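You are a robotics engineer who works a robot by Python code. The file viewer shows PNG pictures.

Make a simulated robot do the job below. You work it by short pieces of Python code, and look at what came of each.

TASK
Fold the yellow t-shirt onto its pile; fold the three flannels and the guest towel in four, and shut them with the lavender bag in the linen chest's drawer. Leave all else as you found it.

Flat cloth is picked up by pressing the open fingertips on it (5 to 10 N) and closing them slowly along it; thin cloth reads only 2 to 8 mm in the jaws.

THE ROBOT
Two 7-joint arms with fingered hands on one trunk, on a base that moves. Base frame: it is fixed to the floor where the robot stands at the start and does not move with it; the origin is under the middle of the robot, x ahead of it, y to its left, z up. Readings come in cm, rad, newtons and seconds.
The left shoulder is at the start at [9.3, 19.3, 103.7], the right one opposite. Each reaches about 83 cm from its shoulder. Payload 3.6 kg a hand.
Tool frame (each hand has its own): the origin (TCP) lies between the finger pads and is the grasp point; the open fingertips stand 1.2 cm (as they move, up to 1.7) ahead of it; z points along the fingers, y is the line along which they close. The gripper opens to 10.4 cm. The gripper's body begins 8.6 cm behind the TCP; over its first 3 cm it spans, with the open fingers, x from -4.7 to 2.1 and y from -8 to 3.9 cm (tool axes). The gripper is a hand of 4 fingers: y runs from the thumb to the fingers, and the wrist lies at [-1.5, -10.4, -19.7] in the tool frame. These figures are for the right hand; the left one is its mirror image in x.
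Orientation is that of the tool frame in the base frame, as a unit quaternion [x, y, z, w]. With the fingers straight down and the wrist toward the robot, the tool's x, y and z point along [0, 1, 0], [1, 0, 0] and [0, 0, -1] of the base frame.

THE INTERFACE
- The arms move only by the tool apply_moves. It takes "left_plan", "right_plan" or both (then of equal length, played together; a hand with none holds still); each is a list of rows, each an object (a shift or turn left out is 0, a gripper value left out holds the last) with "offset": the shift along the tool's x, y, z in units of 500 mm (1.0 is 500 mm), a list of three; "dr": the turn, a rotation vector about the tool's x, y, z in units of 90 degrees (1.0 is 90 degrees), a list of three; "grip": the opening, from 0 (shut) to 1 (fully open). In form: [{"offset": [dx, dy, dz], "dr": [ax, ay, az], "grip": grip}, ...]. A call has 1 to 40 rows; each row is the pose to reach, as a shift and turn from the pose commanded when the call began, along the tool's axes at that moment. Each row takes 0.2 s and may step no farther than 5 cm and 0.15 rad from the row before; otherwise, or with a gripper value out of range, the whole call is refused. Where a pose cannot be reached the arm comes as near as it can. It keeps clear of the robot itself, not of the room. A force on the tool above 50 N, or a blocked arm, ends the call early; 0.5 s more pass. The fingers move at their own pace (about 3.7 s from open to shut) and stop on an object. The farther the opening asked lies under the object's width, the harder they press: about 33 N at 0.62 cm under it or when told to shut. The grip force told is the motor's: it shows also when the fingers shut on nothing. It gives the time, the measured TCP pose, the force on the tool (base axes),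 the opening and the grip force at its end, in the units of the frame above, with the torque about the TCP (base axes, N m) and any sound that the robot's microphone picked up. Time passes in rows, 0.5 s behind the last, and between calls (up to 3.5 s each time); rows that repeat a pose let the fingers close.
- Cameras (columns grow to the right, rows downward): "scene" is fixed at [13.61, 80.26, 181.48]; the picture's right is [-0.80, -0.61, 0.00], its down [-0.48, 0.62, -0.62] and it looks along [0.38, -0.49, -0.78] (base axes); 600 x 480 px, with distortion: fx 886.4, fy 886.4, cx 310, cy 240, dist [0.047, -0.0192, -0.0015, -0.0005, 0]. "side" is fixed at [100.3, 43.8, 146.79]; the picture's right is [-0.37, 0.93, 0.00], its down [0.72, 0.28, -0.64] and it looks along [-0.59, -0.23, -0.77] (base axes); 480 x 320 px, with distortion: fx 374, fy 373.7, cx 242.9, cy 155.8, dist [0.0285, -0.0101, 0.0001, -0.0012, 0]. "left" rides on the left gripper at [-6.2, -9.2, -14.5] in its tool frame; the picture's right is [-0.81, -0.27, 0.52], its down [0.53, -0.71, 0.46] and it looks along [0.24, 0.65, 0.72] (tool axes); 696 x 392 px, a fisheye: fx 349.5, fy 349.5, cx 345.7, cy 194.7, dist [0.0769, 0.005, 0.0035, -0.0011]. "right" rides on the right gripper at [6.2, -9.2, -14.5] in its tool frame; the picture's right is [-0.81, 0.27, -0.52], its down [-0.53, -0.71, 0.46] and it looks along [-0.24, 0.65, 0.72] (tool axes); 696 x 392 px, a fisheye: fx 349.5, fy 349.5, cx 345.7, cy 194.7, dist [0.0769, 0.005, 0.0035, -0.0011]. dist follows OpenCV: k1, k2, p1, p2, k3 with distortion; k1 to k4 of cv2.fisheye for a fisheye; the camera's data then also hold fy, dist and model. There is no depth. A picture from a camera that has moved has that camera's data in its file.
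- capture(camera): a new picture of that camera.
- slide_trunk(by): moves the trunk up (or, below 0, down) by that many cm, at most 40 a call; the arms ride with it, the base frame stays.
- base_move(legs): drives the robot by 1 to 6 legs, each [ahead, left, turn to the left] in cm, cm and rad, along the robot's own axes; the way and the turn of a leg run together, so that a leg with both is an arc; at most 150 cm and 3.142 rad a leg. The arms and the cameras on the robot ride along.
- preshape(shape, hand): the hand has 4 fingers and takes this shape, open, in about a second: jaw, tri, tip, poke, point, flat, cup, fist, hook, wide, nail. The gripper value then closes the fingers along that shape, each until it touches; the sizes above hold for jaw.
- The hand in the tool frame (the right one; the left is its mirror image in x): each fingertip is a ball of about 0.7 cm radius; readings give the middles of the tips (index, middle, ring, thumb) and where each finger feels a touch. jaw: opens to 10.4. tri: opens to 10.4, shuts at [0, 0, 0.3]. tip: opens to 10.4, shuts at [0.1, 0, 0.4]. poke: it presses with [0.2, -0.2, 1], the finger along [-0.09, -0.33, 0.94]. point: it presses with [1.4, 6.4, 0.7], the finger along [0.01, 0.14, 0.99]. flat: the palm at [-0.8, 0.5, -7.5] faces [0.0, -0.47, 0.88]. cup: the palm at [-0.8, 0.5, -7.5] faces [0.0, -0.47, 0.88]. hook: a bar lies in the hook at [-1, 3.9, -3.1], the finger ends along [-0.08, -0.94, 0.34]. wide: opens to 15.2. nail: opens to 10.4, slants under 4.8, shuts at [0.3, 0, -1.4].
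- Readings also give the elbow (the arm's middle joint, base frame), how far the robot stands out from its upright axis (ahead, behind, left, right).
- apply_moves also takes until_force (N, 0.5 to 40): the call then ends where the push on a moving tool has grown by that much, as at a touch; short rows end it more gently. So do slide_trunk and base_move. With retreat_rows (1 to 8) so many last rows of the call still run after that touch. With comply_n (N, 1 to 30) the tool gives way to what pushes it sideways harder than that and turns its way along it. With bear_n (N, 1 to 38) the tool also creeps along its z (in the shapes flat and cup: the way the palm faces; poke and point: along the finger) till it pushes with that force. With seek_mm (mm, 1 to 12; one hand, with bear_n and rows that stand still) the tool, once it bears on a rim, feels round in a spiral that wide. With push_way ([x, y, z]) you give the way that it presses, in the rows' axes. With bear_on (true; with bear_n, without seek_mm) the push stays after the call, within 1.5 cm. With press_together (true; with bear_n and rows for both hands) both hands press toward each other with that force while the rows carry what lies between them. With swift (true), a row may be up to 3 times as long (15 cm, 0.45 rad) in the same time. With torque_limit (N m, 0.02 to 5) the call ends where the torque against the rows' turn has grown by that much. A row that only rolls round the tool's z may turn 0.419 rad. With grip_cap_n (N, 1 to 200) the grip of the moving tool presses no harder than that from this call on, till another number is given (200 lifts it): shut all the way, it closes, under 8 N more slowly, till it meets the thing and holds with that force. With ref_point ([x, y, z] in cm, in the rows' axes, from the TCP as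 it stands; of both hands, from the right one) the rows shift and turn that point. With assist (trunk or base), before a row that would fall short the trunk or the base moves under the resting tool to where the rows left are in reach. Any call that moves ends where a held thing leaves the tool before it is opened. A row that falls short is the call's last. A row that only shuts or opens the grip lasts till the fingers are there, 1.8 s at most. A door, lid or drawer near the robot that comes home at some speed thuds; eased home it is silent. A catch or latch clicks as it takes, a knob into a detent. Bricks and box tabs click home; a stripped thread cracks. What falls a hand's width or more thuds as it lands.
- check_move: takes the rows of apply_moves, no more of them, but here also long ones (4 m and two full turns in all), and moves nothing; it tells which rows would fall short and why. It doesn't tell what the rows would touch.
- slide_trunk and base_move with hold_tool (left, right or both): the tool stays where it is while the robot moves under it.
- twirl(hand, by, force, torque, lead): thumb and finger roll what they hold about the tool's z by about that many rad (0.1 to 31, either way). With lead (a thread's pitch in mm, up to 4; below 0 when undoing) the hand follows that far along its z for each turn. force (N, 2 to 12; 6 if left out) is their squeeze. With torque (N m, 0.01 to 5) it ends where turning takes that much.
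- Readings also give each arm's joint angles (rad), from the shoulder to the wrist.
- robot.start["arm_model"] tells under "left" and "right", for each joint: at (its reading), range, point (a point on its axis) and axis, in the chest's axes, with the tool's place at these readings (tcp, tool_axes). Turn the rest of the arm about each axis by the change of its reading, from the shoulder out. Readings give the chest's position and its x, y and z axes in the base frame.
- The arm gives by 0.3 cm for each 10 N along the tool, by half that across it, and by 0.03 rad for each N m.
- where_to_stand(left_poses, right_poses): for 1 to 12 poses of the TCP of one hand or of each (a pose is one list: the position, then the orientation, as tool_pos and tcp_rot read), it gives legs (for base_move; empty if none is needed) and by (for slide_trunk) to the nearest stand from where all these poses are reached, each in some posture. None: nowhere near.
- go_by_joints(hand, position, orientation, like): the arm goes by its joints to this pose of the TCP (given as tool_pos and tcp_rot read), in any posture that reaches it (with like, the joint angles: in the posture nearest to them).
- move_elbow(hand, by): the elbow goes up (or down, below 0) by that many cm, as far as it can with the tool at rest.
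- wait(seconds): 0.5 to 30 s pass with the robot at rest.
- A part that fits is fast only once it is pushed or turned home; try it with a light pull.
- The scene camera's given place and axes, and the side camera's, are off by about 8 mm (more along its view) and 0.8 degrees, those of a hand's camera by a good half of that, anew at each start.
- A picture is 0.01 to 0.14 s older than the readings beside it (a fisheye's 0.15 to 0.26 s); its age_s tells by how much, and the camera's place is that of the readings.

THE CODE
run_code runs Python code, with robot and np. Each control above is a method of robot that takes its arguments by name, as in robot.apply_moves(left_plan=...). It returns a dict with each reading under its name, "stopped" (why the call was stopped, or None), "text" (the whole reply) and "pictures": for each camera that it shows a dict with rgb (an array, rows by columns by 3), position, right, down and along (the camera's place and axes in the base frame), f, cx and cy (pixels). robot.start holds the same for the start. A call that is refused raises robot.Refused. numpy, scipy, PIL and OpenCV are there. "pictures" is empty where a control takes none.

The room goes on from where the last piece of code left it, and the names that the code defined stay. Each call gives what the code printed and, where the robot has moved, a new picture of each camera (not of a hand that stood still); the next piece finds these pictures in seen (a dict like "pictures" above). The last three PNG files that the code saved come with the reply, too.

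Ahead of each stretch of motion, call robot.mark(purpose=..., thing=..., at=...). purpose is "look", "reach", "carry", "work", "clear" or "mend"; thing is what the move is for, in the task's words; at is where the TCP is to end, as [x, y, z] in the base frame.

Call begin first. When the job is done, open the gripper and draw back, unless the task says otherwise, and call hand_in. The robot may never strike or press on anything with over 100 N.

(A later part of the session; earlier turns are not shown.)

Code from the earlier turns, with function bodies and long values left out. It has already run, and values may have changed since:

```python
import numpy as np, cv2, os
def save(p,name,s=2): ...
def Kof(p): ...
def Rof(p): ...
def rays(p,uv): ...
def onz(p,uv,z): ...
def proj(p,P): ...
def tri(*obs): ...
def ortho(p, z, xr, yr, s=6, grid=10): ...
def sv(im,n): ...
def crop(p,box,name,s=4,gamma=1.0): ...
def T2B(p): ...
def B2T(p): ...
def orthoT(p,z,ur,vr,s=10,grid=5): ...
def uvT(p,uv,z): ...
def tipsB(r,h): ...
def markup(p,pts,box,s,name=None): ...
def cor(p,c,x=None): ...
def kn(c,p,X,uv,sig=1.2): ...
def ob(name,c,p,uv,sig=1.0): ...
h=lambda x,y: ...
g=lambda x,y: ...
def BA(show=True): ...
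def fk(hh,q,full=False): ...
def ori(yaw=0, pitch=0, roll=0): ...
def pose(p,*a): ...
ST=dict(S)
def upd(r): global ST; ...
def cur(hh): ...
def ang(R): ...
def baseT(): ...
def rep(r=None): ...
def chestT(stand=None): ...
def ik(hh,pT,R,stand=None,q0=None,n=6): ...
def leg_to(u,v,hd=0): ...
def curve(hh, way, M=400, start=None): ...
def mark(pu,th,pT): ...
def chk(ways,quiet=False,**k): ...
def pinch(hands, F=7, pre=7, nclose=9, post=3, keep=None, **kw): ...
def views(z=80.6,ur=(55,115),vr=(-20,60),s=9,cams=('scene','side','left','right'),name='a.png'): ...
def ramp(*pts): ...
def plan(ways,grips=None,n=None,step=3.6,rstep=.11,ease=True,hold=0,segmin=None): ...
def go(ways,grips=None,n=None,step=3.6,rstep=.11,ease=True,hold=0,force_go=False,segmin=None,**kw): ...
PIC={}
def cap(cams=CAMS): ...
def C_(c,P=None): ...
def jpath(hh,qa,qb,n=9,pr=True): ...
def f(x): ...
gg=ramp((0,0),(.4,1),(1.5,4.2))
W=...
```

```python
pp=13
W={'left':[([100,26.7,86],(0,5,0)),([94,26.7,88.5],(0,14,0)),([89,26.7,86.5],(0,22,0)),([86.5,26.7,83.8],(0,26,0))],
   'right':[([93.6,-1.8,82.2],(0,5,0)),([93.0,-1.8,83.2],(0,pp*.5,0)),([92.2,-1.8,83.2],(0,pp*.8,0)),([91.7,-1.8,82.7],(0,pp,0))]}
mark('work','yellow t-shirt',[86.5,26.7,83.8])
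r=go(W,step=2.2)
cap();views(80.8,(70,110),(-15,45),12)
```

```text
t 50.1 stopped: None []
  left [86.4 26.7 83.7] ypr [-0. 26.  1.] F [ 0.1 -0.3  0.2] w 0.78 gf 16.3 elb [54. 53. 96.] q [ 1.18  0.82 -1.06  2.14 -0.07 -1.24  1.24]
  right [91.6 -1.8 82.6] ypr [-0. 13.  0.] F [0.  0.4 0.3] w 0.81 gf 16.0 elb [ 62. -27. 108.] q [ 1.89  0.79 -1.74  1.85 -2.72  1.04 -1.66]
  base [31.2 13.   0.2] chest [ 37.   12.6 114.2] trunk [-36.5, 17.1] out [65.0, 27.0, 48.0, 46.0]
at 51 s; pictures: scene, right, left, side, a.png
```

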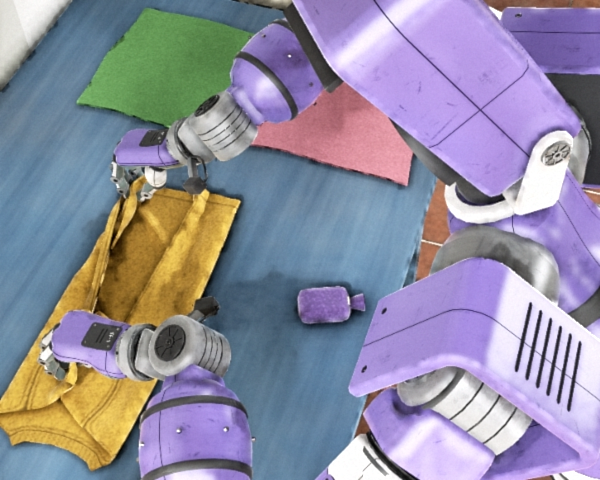

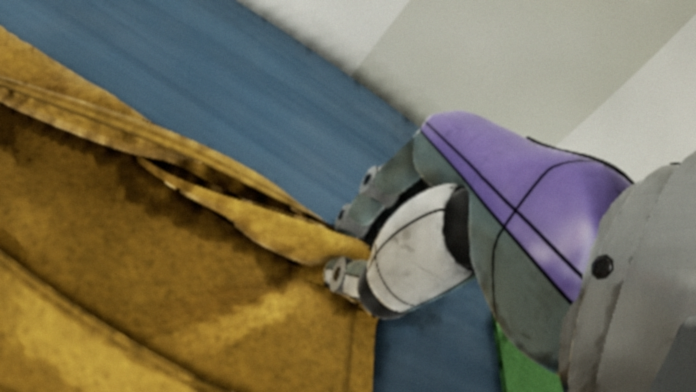

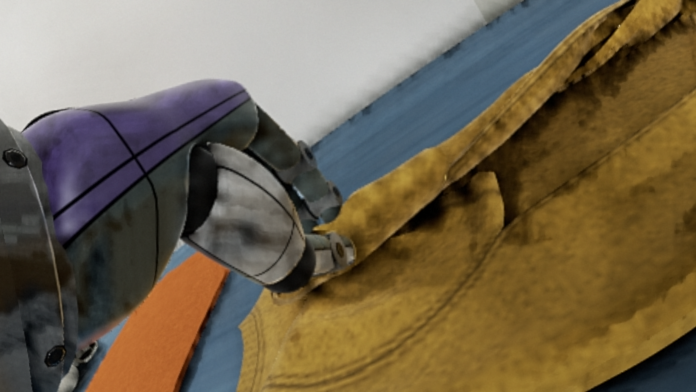

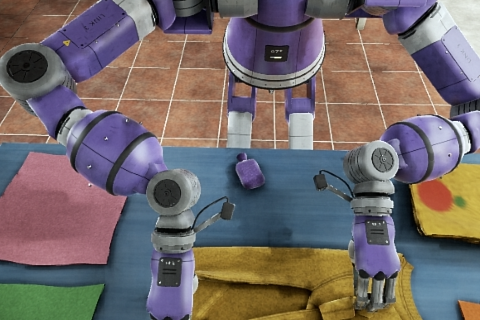

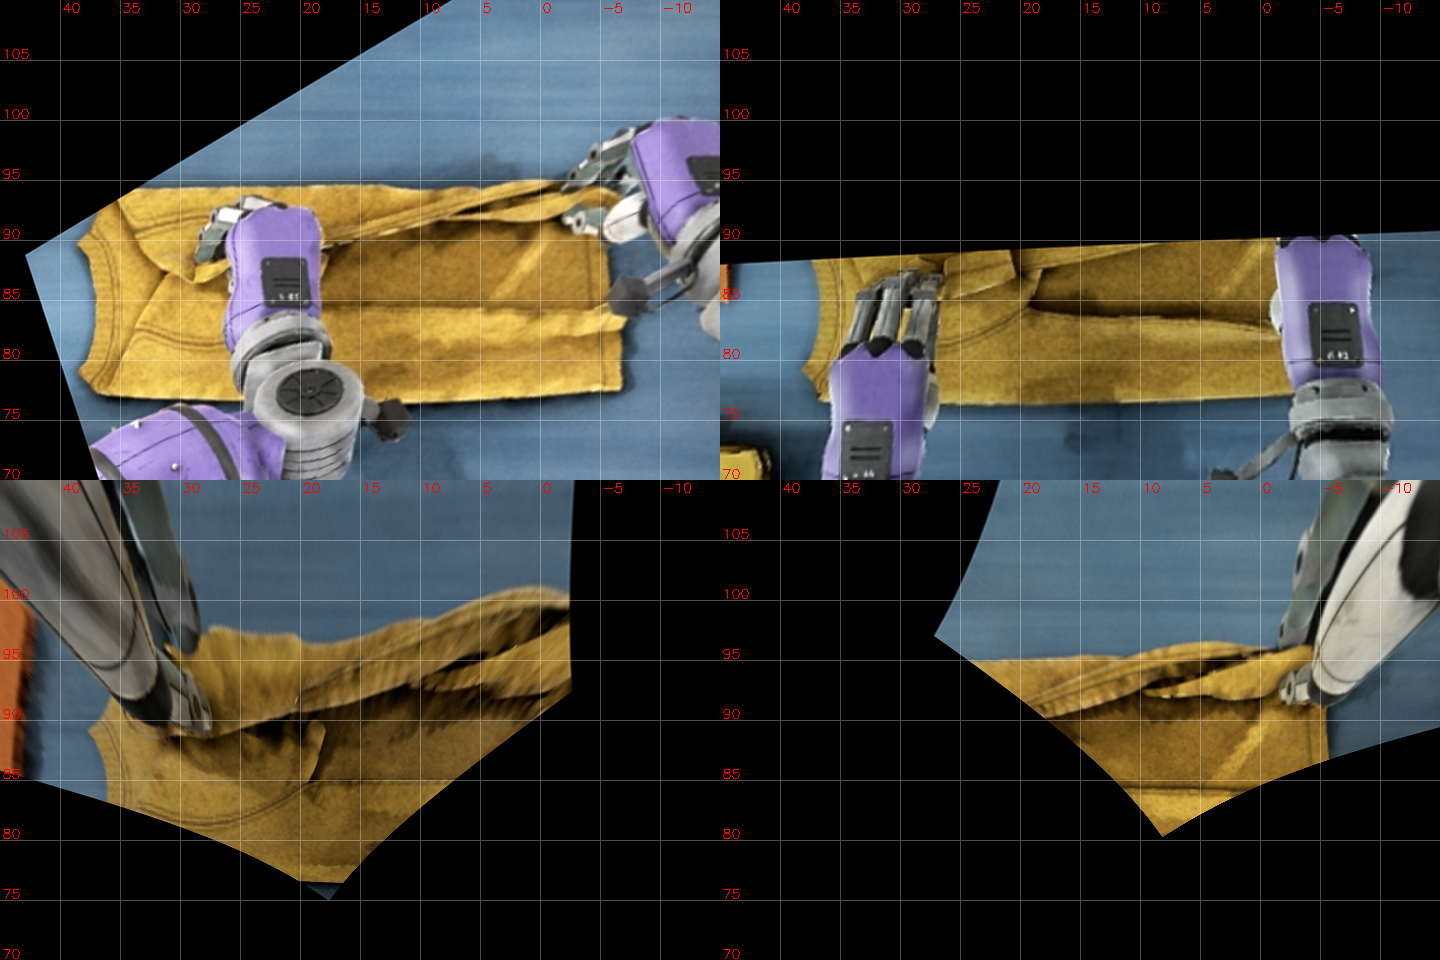

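```python
W={'left':[([85.3,26.7,83.7],(0,20,0)),([81.5,26.7,83.3],(0,2,0)),([77.3,26.7,83.4],(0,-8,0)),([78,27.5,92],(0,-8,0))],
   'right':[([90.8,-1.8,82.6],(0,5,0)),([88.5,-1.8,82.5],(0,-10,0)),([85.3,-1.8,82.8],(0,-20,0)),([85.5,-1.8,92],(0,-8,0))]}
mark('clear','yellow t-shirt',[78,27.5,92])
r=go(W,{'left':ramp((0,1.2),(.8,3.0)),'right':ramp((0,1.2),(.8,2.4))},segmin=[4,3,3,0])
cap();views(80.8,(70,105),(-15,45),12)
```

```text
t 54.9 stopped: None []
  left [78.  27.5 92.1] ypr [ 0. -8.  0.] F [0.  0.1 0.1] w 2.89 gf 0.1 elb [ 59.  53. 102.] q [ 1.5   0.8  -0.86  2.22  0.88 -1.79  1.07]
  right [85.5 -1.8 92. ] ypr [ 0. -8. -0.] F [ 0.1  0.4 -0.2] w 2.37 gf 0.0 elb [ 62. -27. 114.] q [ 2.17  0.82 -1.66  1.92 -2.01  1.3  -1.97]
  base [31.2 13.   0.2] chest [ 37.   12.6 114.3] trunk [-36.5, 17.1] out [61.0, 27.0, 48.0, 47.0]
at 55 s; pictures: scene, right, left, side, a.png
```

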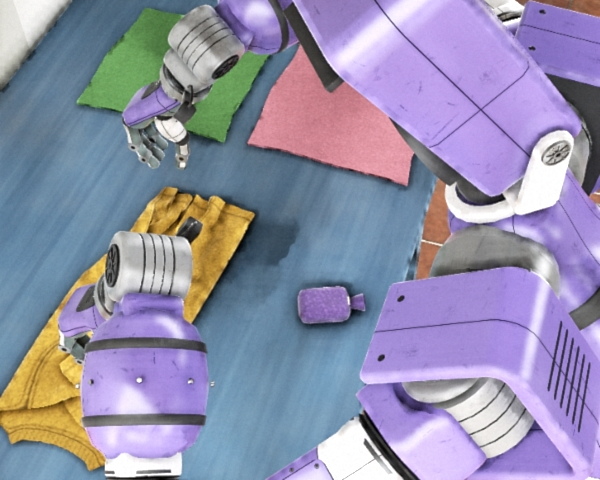

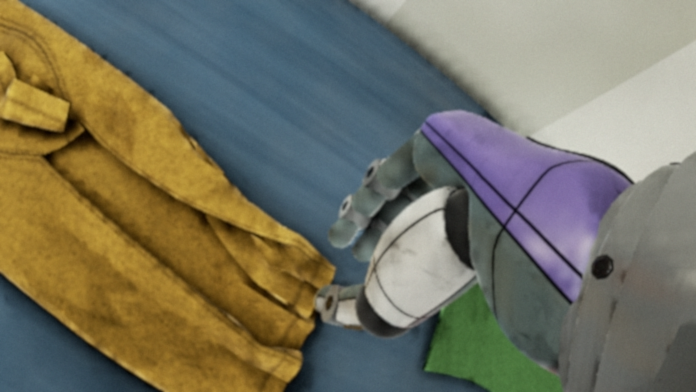

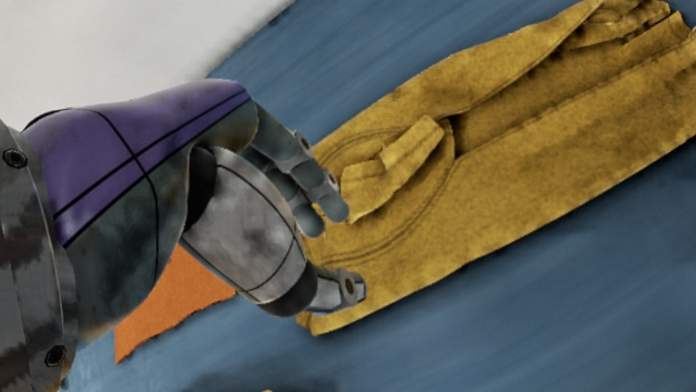

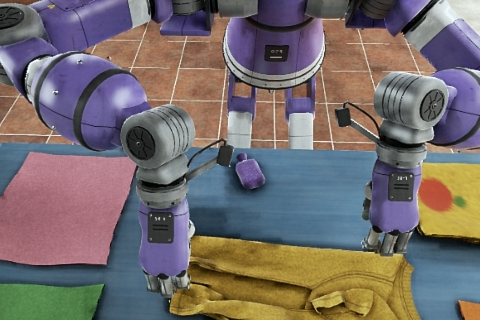

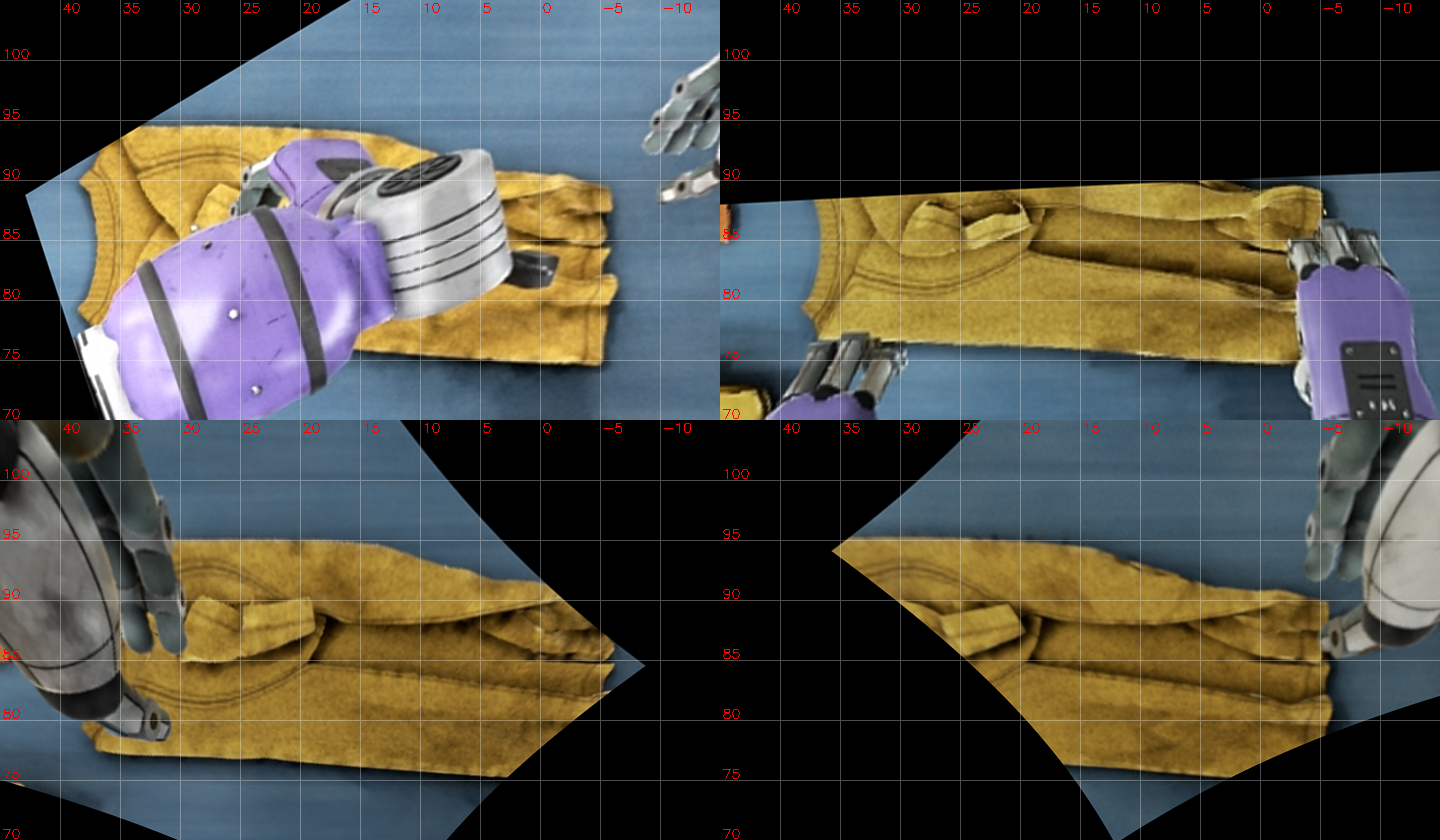

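```python
sv(np.hstack([markup(PIC['scene'],[[0,0,0]],(110,170,270,290),4.5),markup(PIC['right'],[[0,0,0]],(140,190,350,392),540/202)]),'b.png')
sv(np.hstack([markup(PIC['side'],[[0,0,0]],(150,230,310,320),5),markup(PIC['left'],[[0,0,0]],(500,0,696,130),450/130)]),'c.png')
```

```text
at 55 s; pictures: b.png, c.png
```

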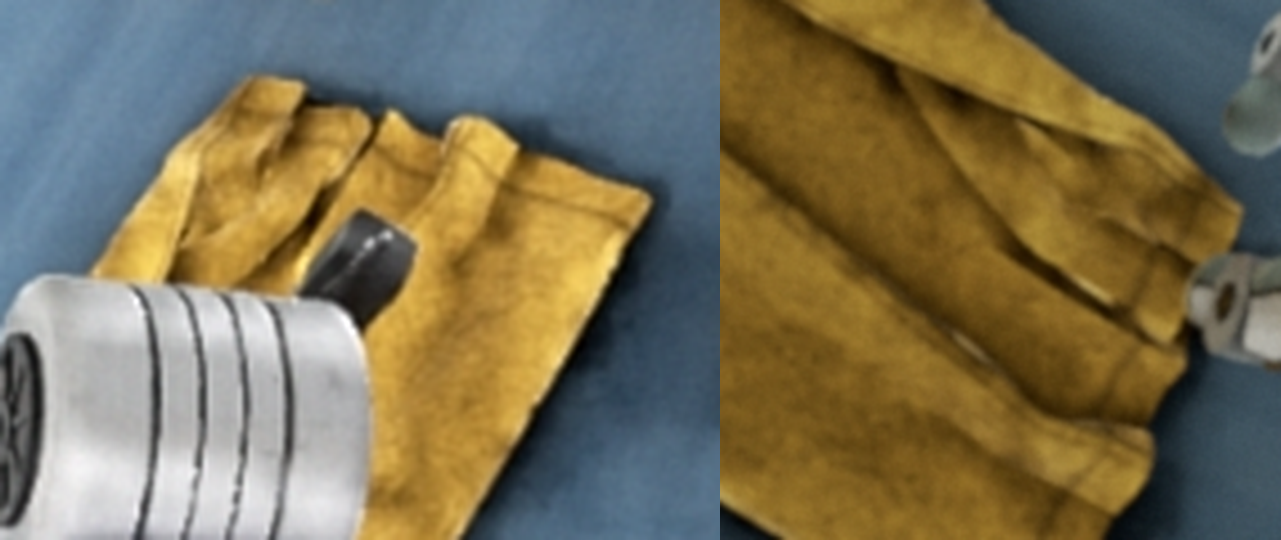

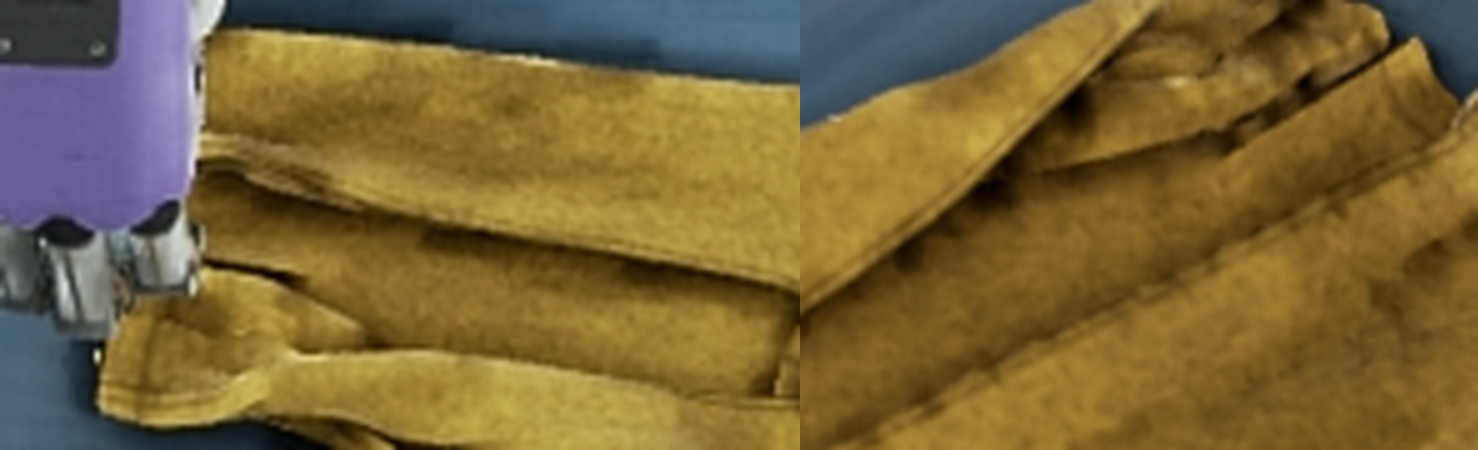

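```python
W={'left':[([81,10,92],(-50,0,0)),([82.3,-2.6,86],(-86,2,0)),([82.3,-3.2,83.5],(-90,2,0))],
   'right':[([81,-18,96],(0,0,0)),([78,-27,99],(0,0,0)),([77.5,-28,99.5],(0,0,0))]}
print(chk(W))
W2={'left':W['left']+[([82.3,-3.2,81.2],(-90,2,0)),([83,3,90],(-90,8,0)),([84,16,96.5],(-90,20,0)),([85,28,91],(-90,30,0)),([85.3,33,85],(-90,35,0))]}
print(chk(W2,step=4.6,rstep=.14))
```

```text
17 rows: ['every row is in reach']
True
28 rows: ['every row is in reach']
True
at 55 s; pictures: scene, side
```

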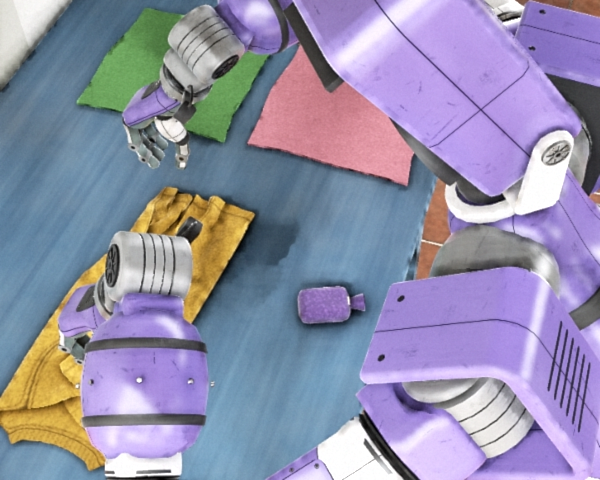

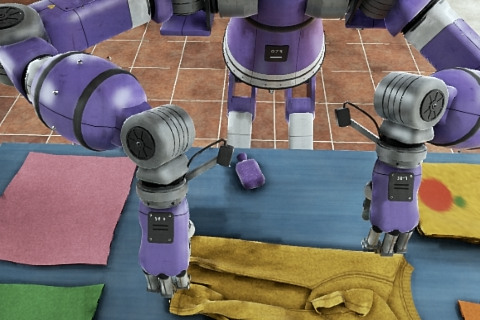

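```python
W={'left':[([81,10,92],(-50,0,0)),([82.3,-2.6,86.5],(-86,2,0)),([82.3,-3.2,84],(-90,2,0))],
   'right':[([88,-17,95],(0,0,0)),([89.5,-23,96.5],(0,0,0)),([89.5,-23.5,96.5],(0,0,0))]}
mark('reach','yellow t-shirt',[82.3,-3.2,84])
r=go(W,{'left':4.2})
cap();views(80.8,(70,100),(-15,25),16)
```

```text
t 58.8 stopped: None []
  left [82.3 -3.3 84. ] ypr [-90.   2.   0.] F [0.  0.  0.1] w 4.08 gf 0.1 elb [67. 31. 99.] q [ 1.61  0.05 -1.12  1.26  1.32 -1.19 -0.58]
  right [ 89.5 -23.4  96.6] ypr [-0. -0. -0.] F [0.3 0.2 0. ] w 2.37 gf 0.1 elb [ 52. -35. 114.] q [ 2.21  1.23 -1.6   1.69 -1.84  1.07 -2.6 ]
  base [31.2 13.   0.2] chest [ 37.1  12.6 114.1] trunk [-36.5, 17.1] out [64.0, 27.0, 26.0, 54.0]
at 59 s; pictures: scene, right, left, side, a.png
```

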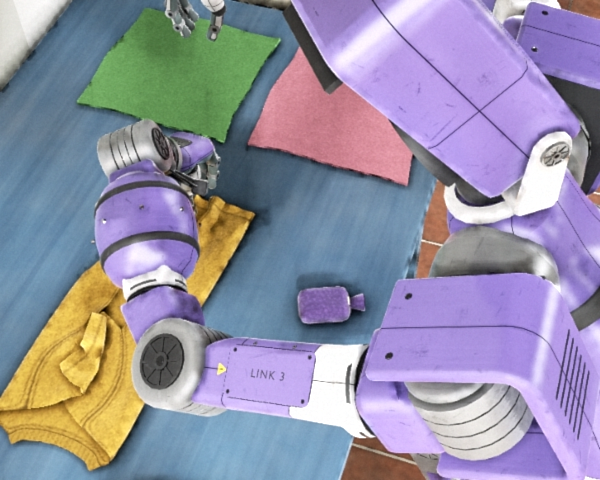

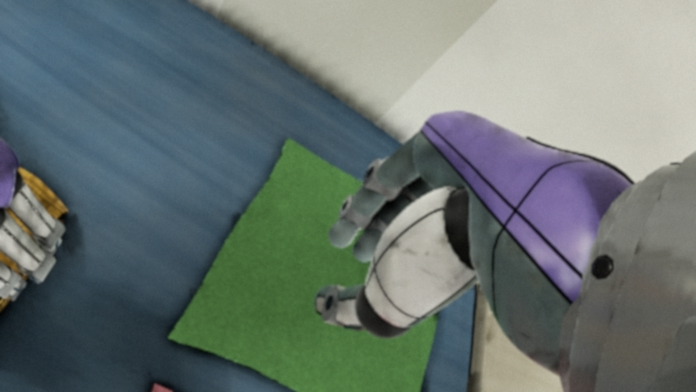

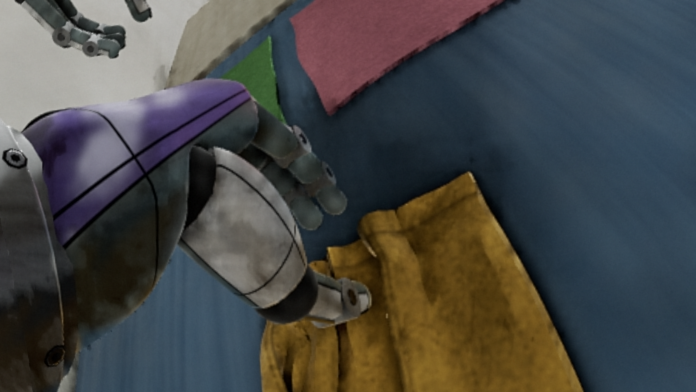

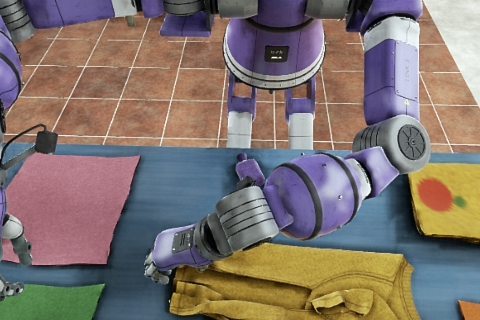

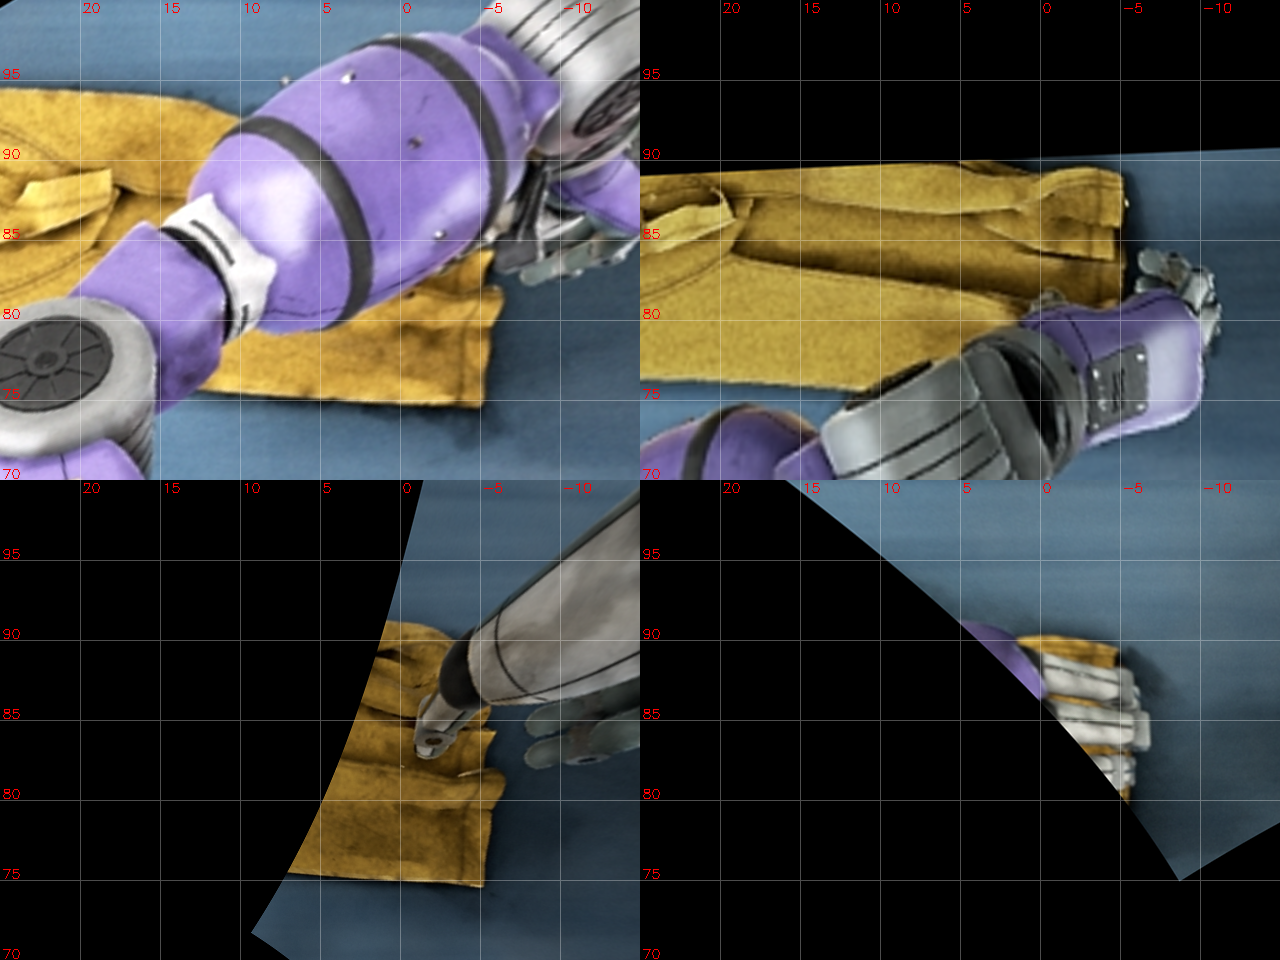

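```python
mark('work','yellow t-shirt',[82.3,-2.2,81.2])
r=go({'left':[([82.3,-3.1,82.2],(-90,1.5,0))]},n=2,ease=False)
r=pinch(['left'],F=8,pre=6,nclose=10,post=2,keep={'left':-.6},grip_cap_n=16)
print(ST['left_fingertips'])
cap()
sv(np.hstack([markup(PIC['left'],tipsB(ST,'left'),(220,130,560,392),2.5),markup(PIC['side'],tipsB(ST,'left'),(130,220,250,320),6.55)]),'b.png')
```

```text
t 59.6 stopped: None []
  left [82.3 -3.  82.2] ypr [-90.   2.   0.] F [0.  0.1 0. ] w 4.08 gf 0.0 elb [67. 31. 98.] q [ 1.58  0.06 -1.13  1.24  1.31 -1.16 -0.61]
  right [ 89.5 -23.4  96.6] ypr [-0. -0. -0.] F [0.1 0.3 0. ] w 2.37 gf 0.0 elb [ 52. -35. 114.] q [ 2.21  1.23 -1.6   1.69 -1.84  1.06 -2.6 ]
  base [31.2 13.   0.2] chest [ 37.1  12.6 114.1] trunk [-36.5, 17.1] out [64.0, 27.0, 26.0, 54.0]
t 63.7 stopped: None [('left_touch', [[-0.92, 1.2, 1.2], None, None, None])]
  left [82.3 -2.2 81.1] ypr [-90.   2.   0.] F [ 0.5 -2.2  7.3] w 0.91 gf 15.7 elb [66. 32. 98.] q [ 1.56  0.08 -1.12  1.25  1.31 -1.15 -0.64]
  right [ 89.4 -23.4  96.6] ypr [-0. -0. -0.] F [ 0.2  0.3 -0.1] w 2.37 gf 0.1 elb [ 52. -35. 114.] q [ 2.21  1.23 -1.6   1.69 -1.84  1.06 -2.6 ]
  base [31.2 13.   0.2] chest [ 37.   12.6 114.1] trunk [-36.5, 17.1] out [64.0, 27.0, 26.0, 54.0]
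[[-0.59, 1.21, 0.45], [1.17, 0.95, 0.29], [2.73, 0.69, 0.11], [-0.25, -0.32, -0.01]]
at 65 s; pictures: scene, left, side, b.png
```

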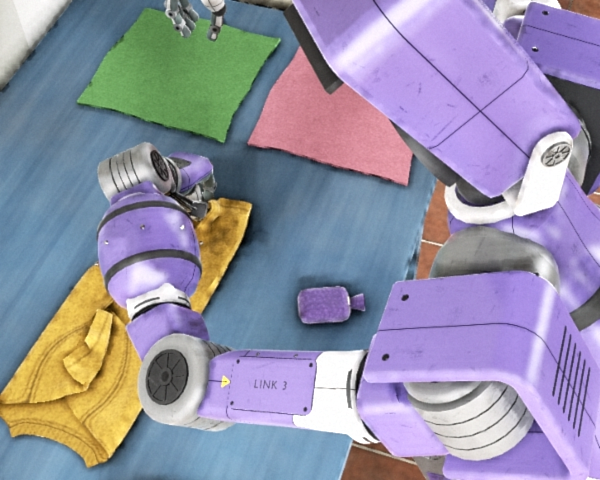

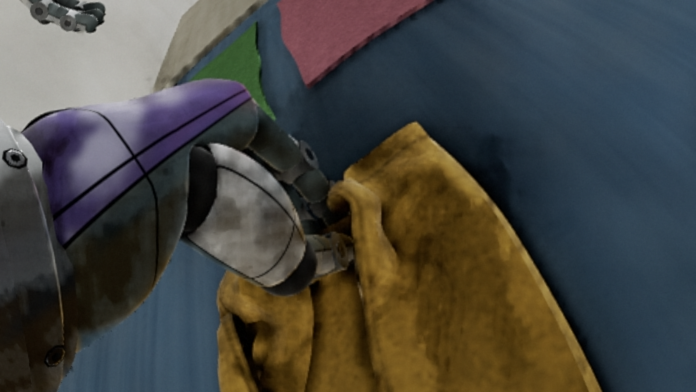

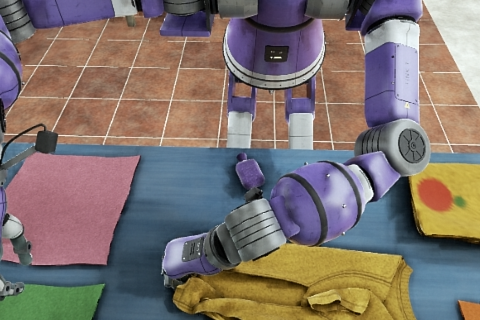

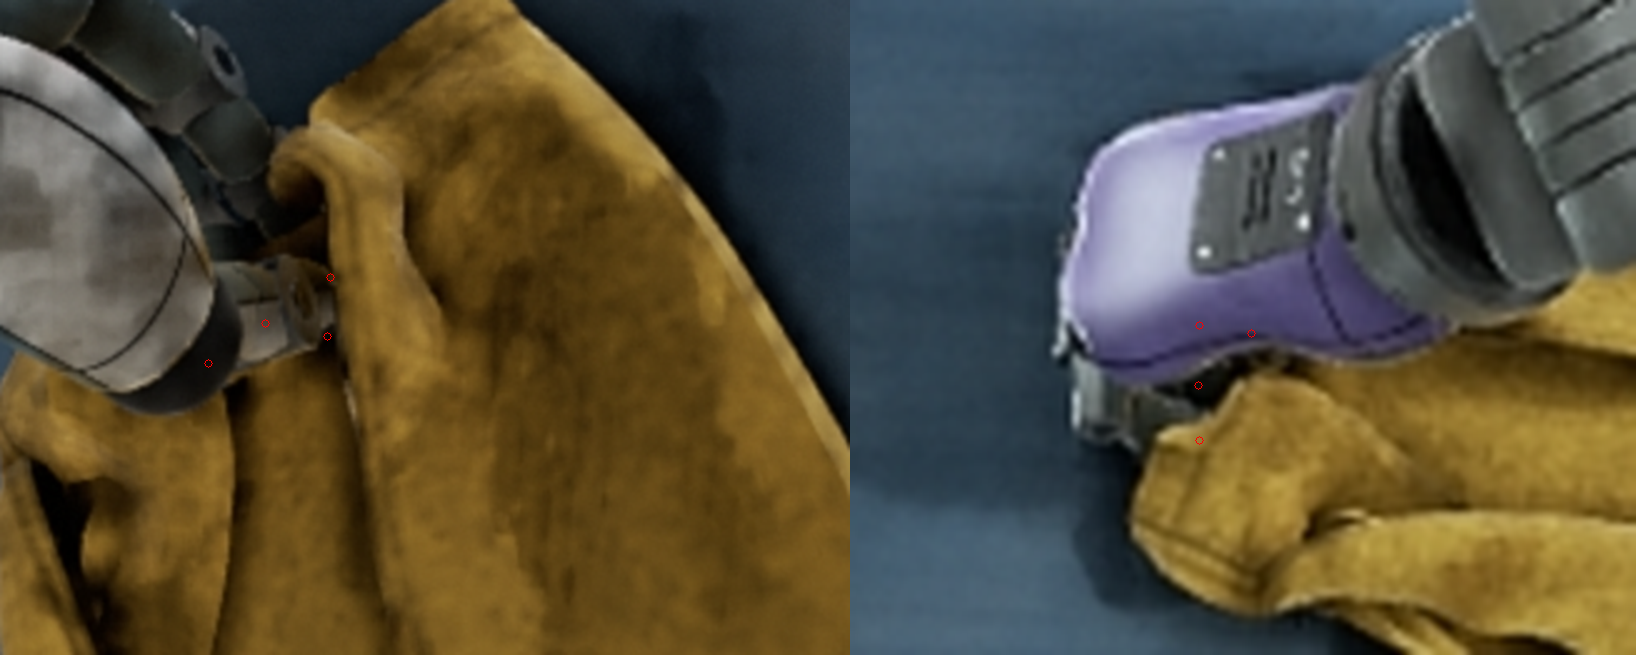

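```python
mark('work','yellow t-shirt',[85.3,32,85])
r=go({'left':[([82.5,-0.5,85.5],(-90,4,0)),([83.1,5,91],(-90,10,0))]},step=3)
cap()
```

```text
t 67.1 stopped: None []
  left [83.1  5.2 91. ] ypr [-90.   9.  -0.] F [ 0.1 -0.1 -0.2] w 0.86 gf 16.0 elb [ 66.  39. 100.] q [ 1.6   0.3  -0.94  1.5   1.48 -1.28 -0.62]
  right [ 89.5 -23.4  96.6] ypr [-0. -0. -0.] F [0.1 0.3 0. ] w 2.37 gf 0.0 elb [ 52. -35. 114.] q [ 2.21  1.23 -1.6   1.68 -1.84  1.06 -2.6 ]
  base [31.2 13.   0.2] chest [ 37.1  12.6 114.1] trunk [-36.5, 17.1] out [64.0, 27.0, 34.0, 54.0]
at 67 s; pictures: scene, left, side
```

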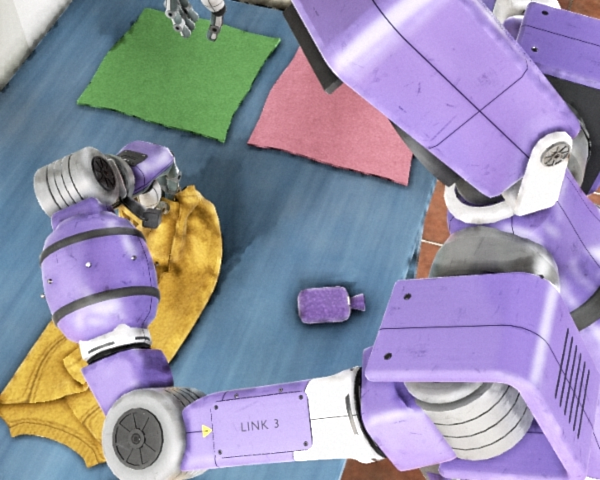

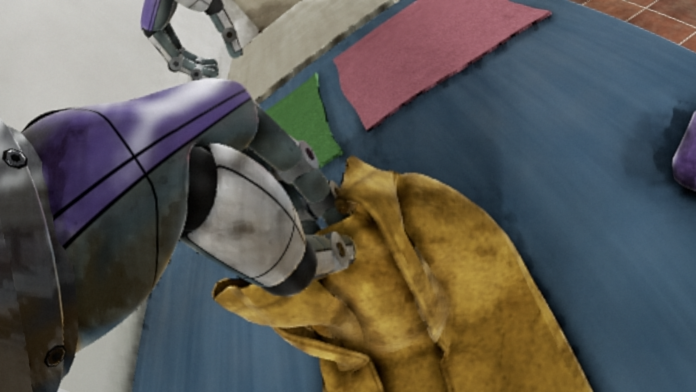

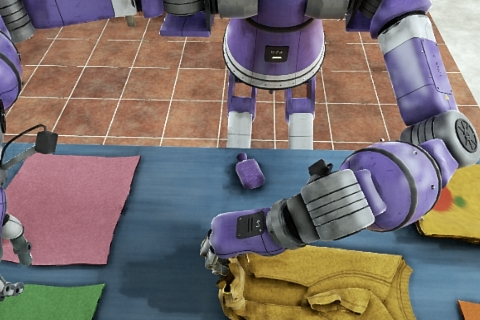

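```python
r=go({'left':[([84,15.5,96],(-90,20,0)),([85,26,91.5],(-90,30,0)),([85.3,31.6,85.2],(-90,35,0))]},step=3)
cap();views(81.5,(70,100),(5,50),15)
```

```text
t 70.4 stopped: None []
  left [85.3 31.5 85. ] ypr [-90.  36.  -0.] F [ 0.3 -0.2  0.3] w 0.86 gf 16.1 elb [58. 50. 96.] q [ 1.28  0.65 -0.49  1.03  2.06 -1.57 -1.53]
  right [ 89.5 -23.5  96.6] ypr [-0. -0. -0.] F [0.2 0.5 0.1] w 2.37 gf 0.0 elb [ 52. -35. 114.] q [ 2.21  1.23 -1.6   1.68 -1.84  1.06 -2.6 ]
  base [31.2 13.   0.2] chest [ 37.1  12.6 114.2] trunk [-36.5, 17.1] out [64.0, 27.0, 46.0, 54.0]
at 70 s; pictures: scene, left, side, a.png
```

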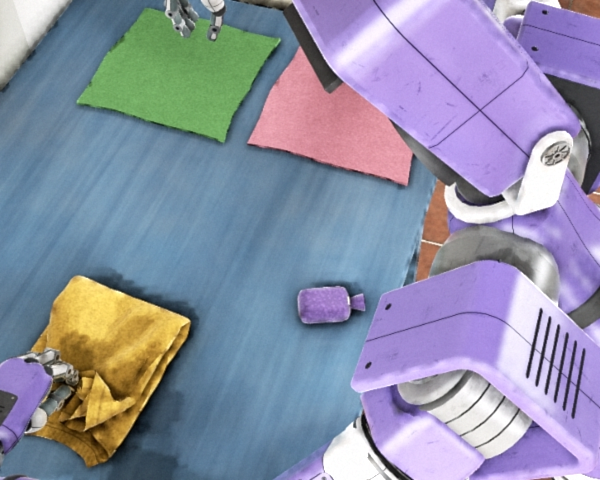

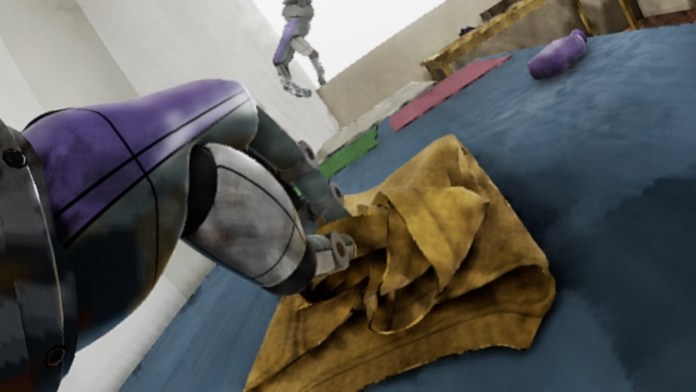

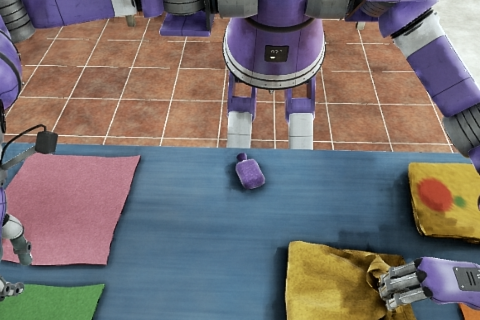

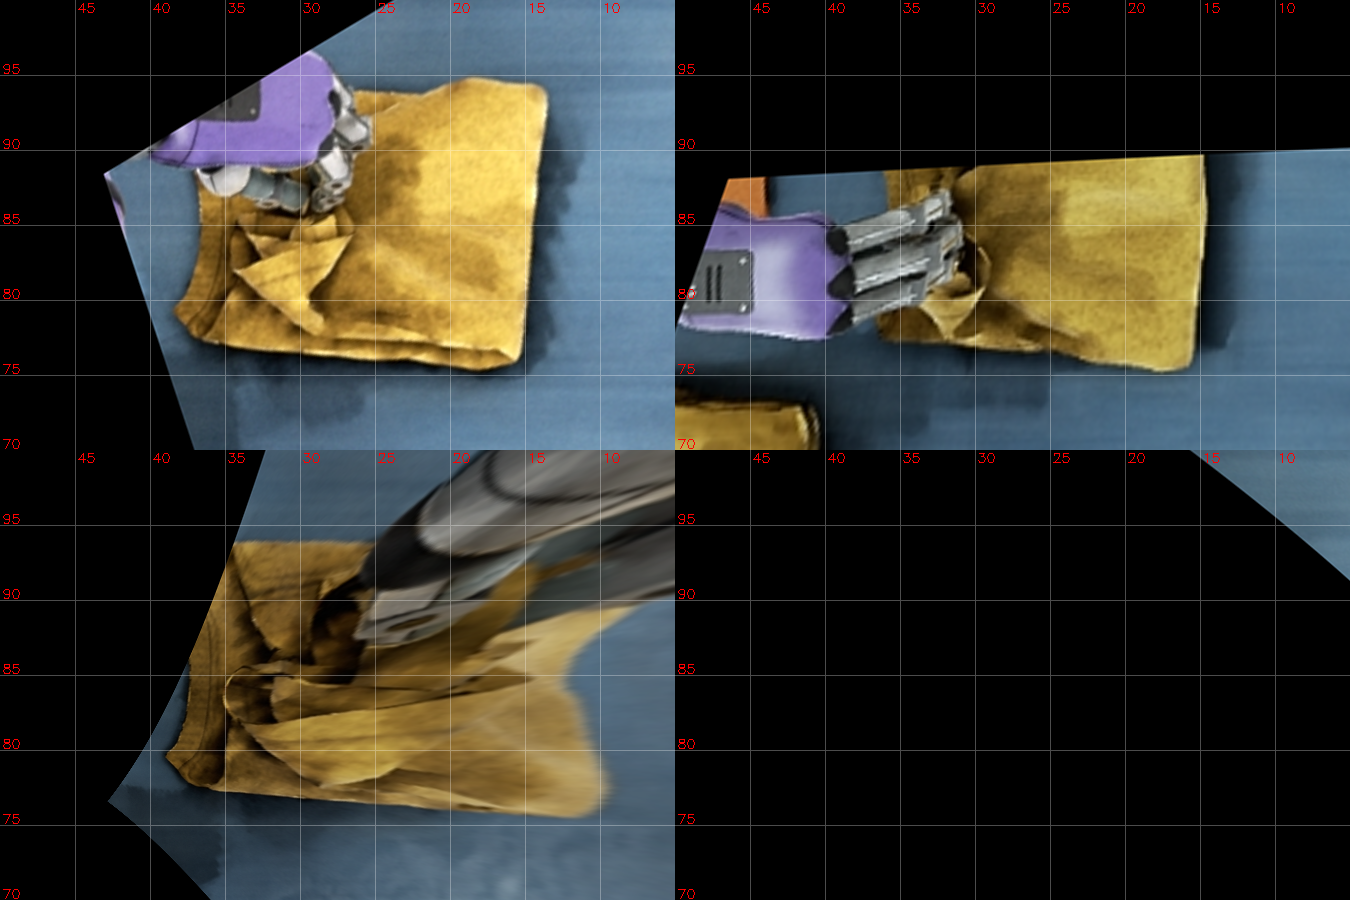

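```python
W={'left':[([85.2,33.6,84.8],(-90,30,0)),([85,34.6,84.5],(-90,20,0)),([84.3,38,84],(-90,0,0)),([84,41.5,84.2],(-90,-10,0)),([84.5,38,93],(-90,-5,0))]}
mark('clear','yellow t-shirt',[84.5,38,93])
r=go(W,{'left':lambda s: None if s<1 else float(np.interp(s,[1,1.8],[1.2,2.8]))},segmin=[2,4,3,2,0])
cap();views(81.5,(70,100),(5,50),15)
```

```text
t 74.1 stopped: None []
  left [84.5 38.1 93.2] ypr [-90.  -5.   0.] F [-0.1  0.1  0. ] w 2.73 gf 0.1 elb [ 60.  53. 104.] q [ 1.6   0.82 -0.7   1.42  1.65 -1.73 -1.07]
  right [ 89.5 -23.5  96.5] ypr [-0. -0. -0.] F [ 0.1  0.4 -0.1] w 2.37 gf 0.1 elb [ 52. -35. 114.] q [ 2.21  1.23 -1.6   1.68 -1.84  1.06 -2.6 ]
  base [31.2 13.   0.2] chest [ 37.1  12.6 114.2] trunk [-36.5, 17.1] out [64.0, 27.0, 48.0, 54.0]
at 74 s; pictures: scene, left, side, a.png
```

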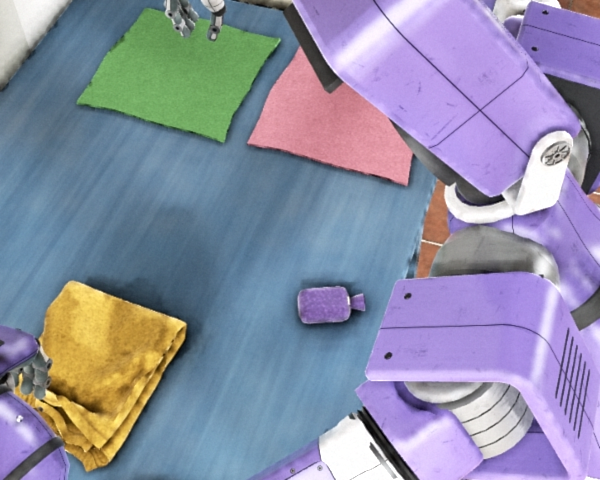

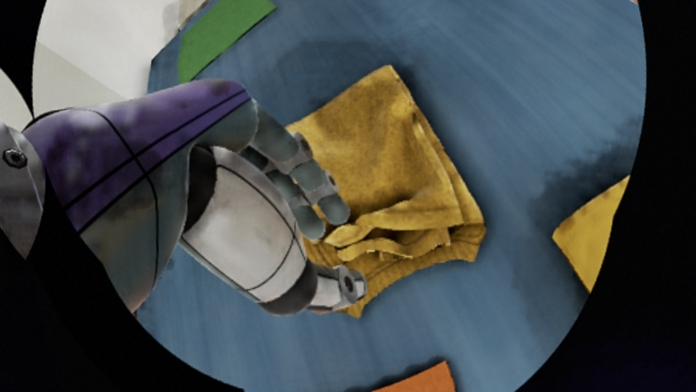

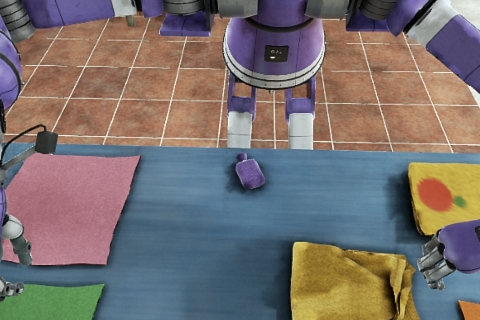

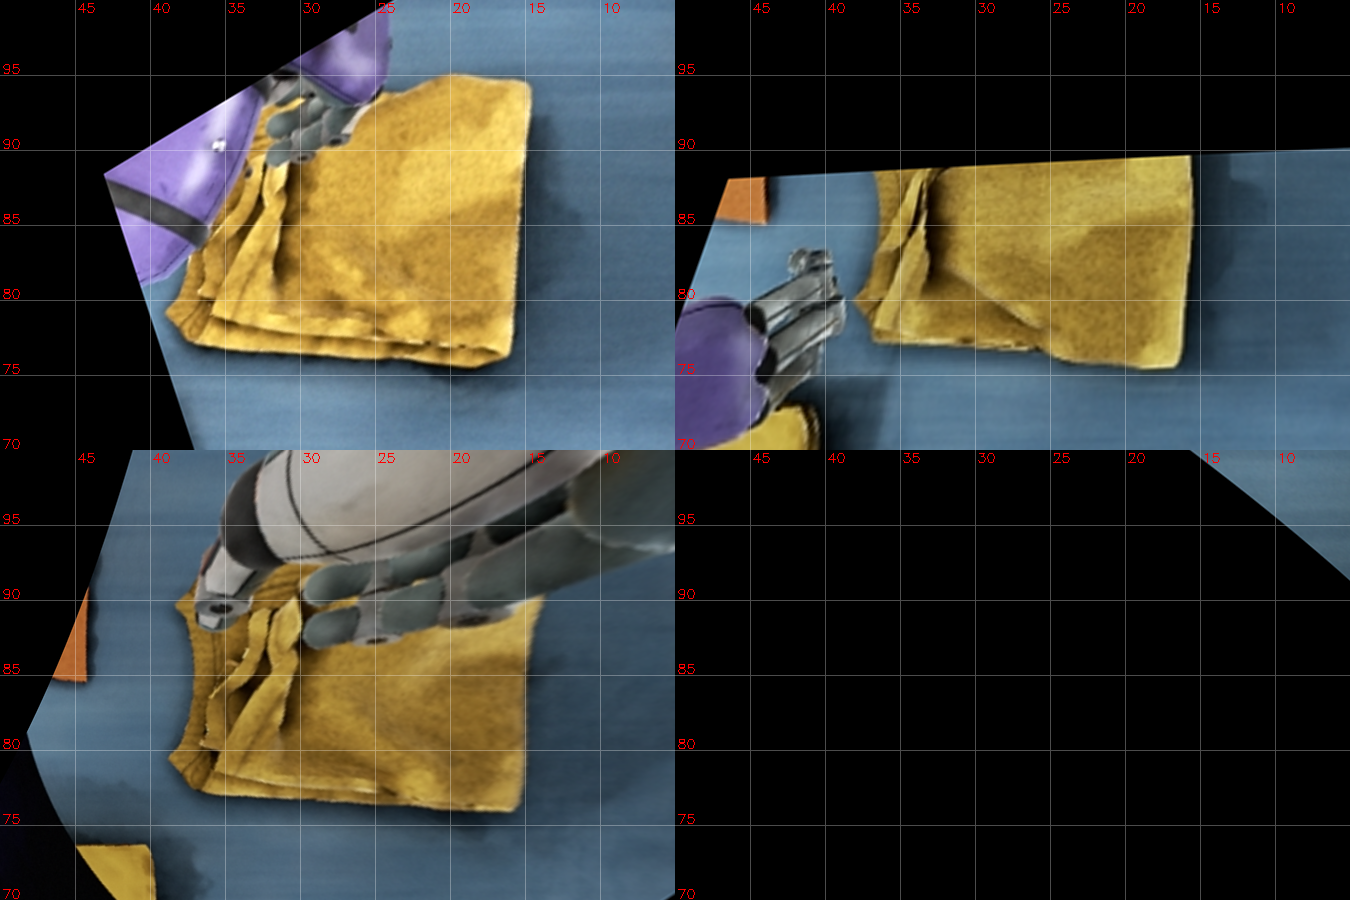

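```python
mark('reach','yellow t-shirt',[84.8,17.3,82])
r=go({'left':[([84.7,22,89.5],(-91,-2,0)),([84.8,17.2,84.6],(-93,-2,0))]},{'left':5.0})
cap();views(81.2,(70,100),(5,50),15,cams=('side','left'))
```

```text
t 76.5 stopped: None []
  left [84.8 17.1 84.6] ypr [-93.  -2.  -0.] F [-0.   0.2  0.1] w 4.84 gf 0.0 elb [64. 44. 99.] q [ 1.52  0.45 -0.9   1.43  1.46 -1.44 -0.87]
  right [ 89.5 -23.4  96.6] ypr [-0. -0. -0.] F [0.2 0.3 0. ] w 2.37 gf 0.0 elb [ 52. -35. 114.] q [ 2.21  1.23 -1.6   1.68 -1.84  1.06 -2.6 ]
  base [31.2 13.   0.2] chest [ 37.1  12.6 114.2] trunk [-36.5, 17.1] out [64.0, 27.0, 39.0, 54.0]
at 76 s; pictures: scene, left, side, a.png
```

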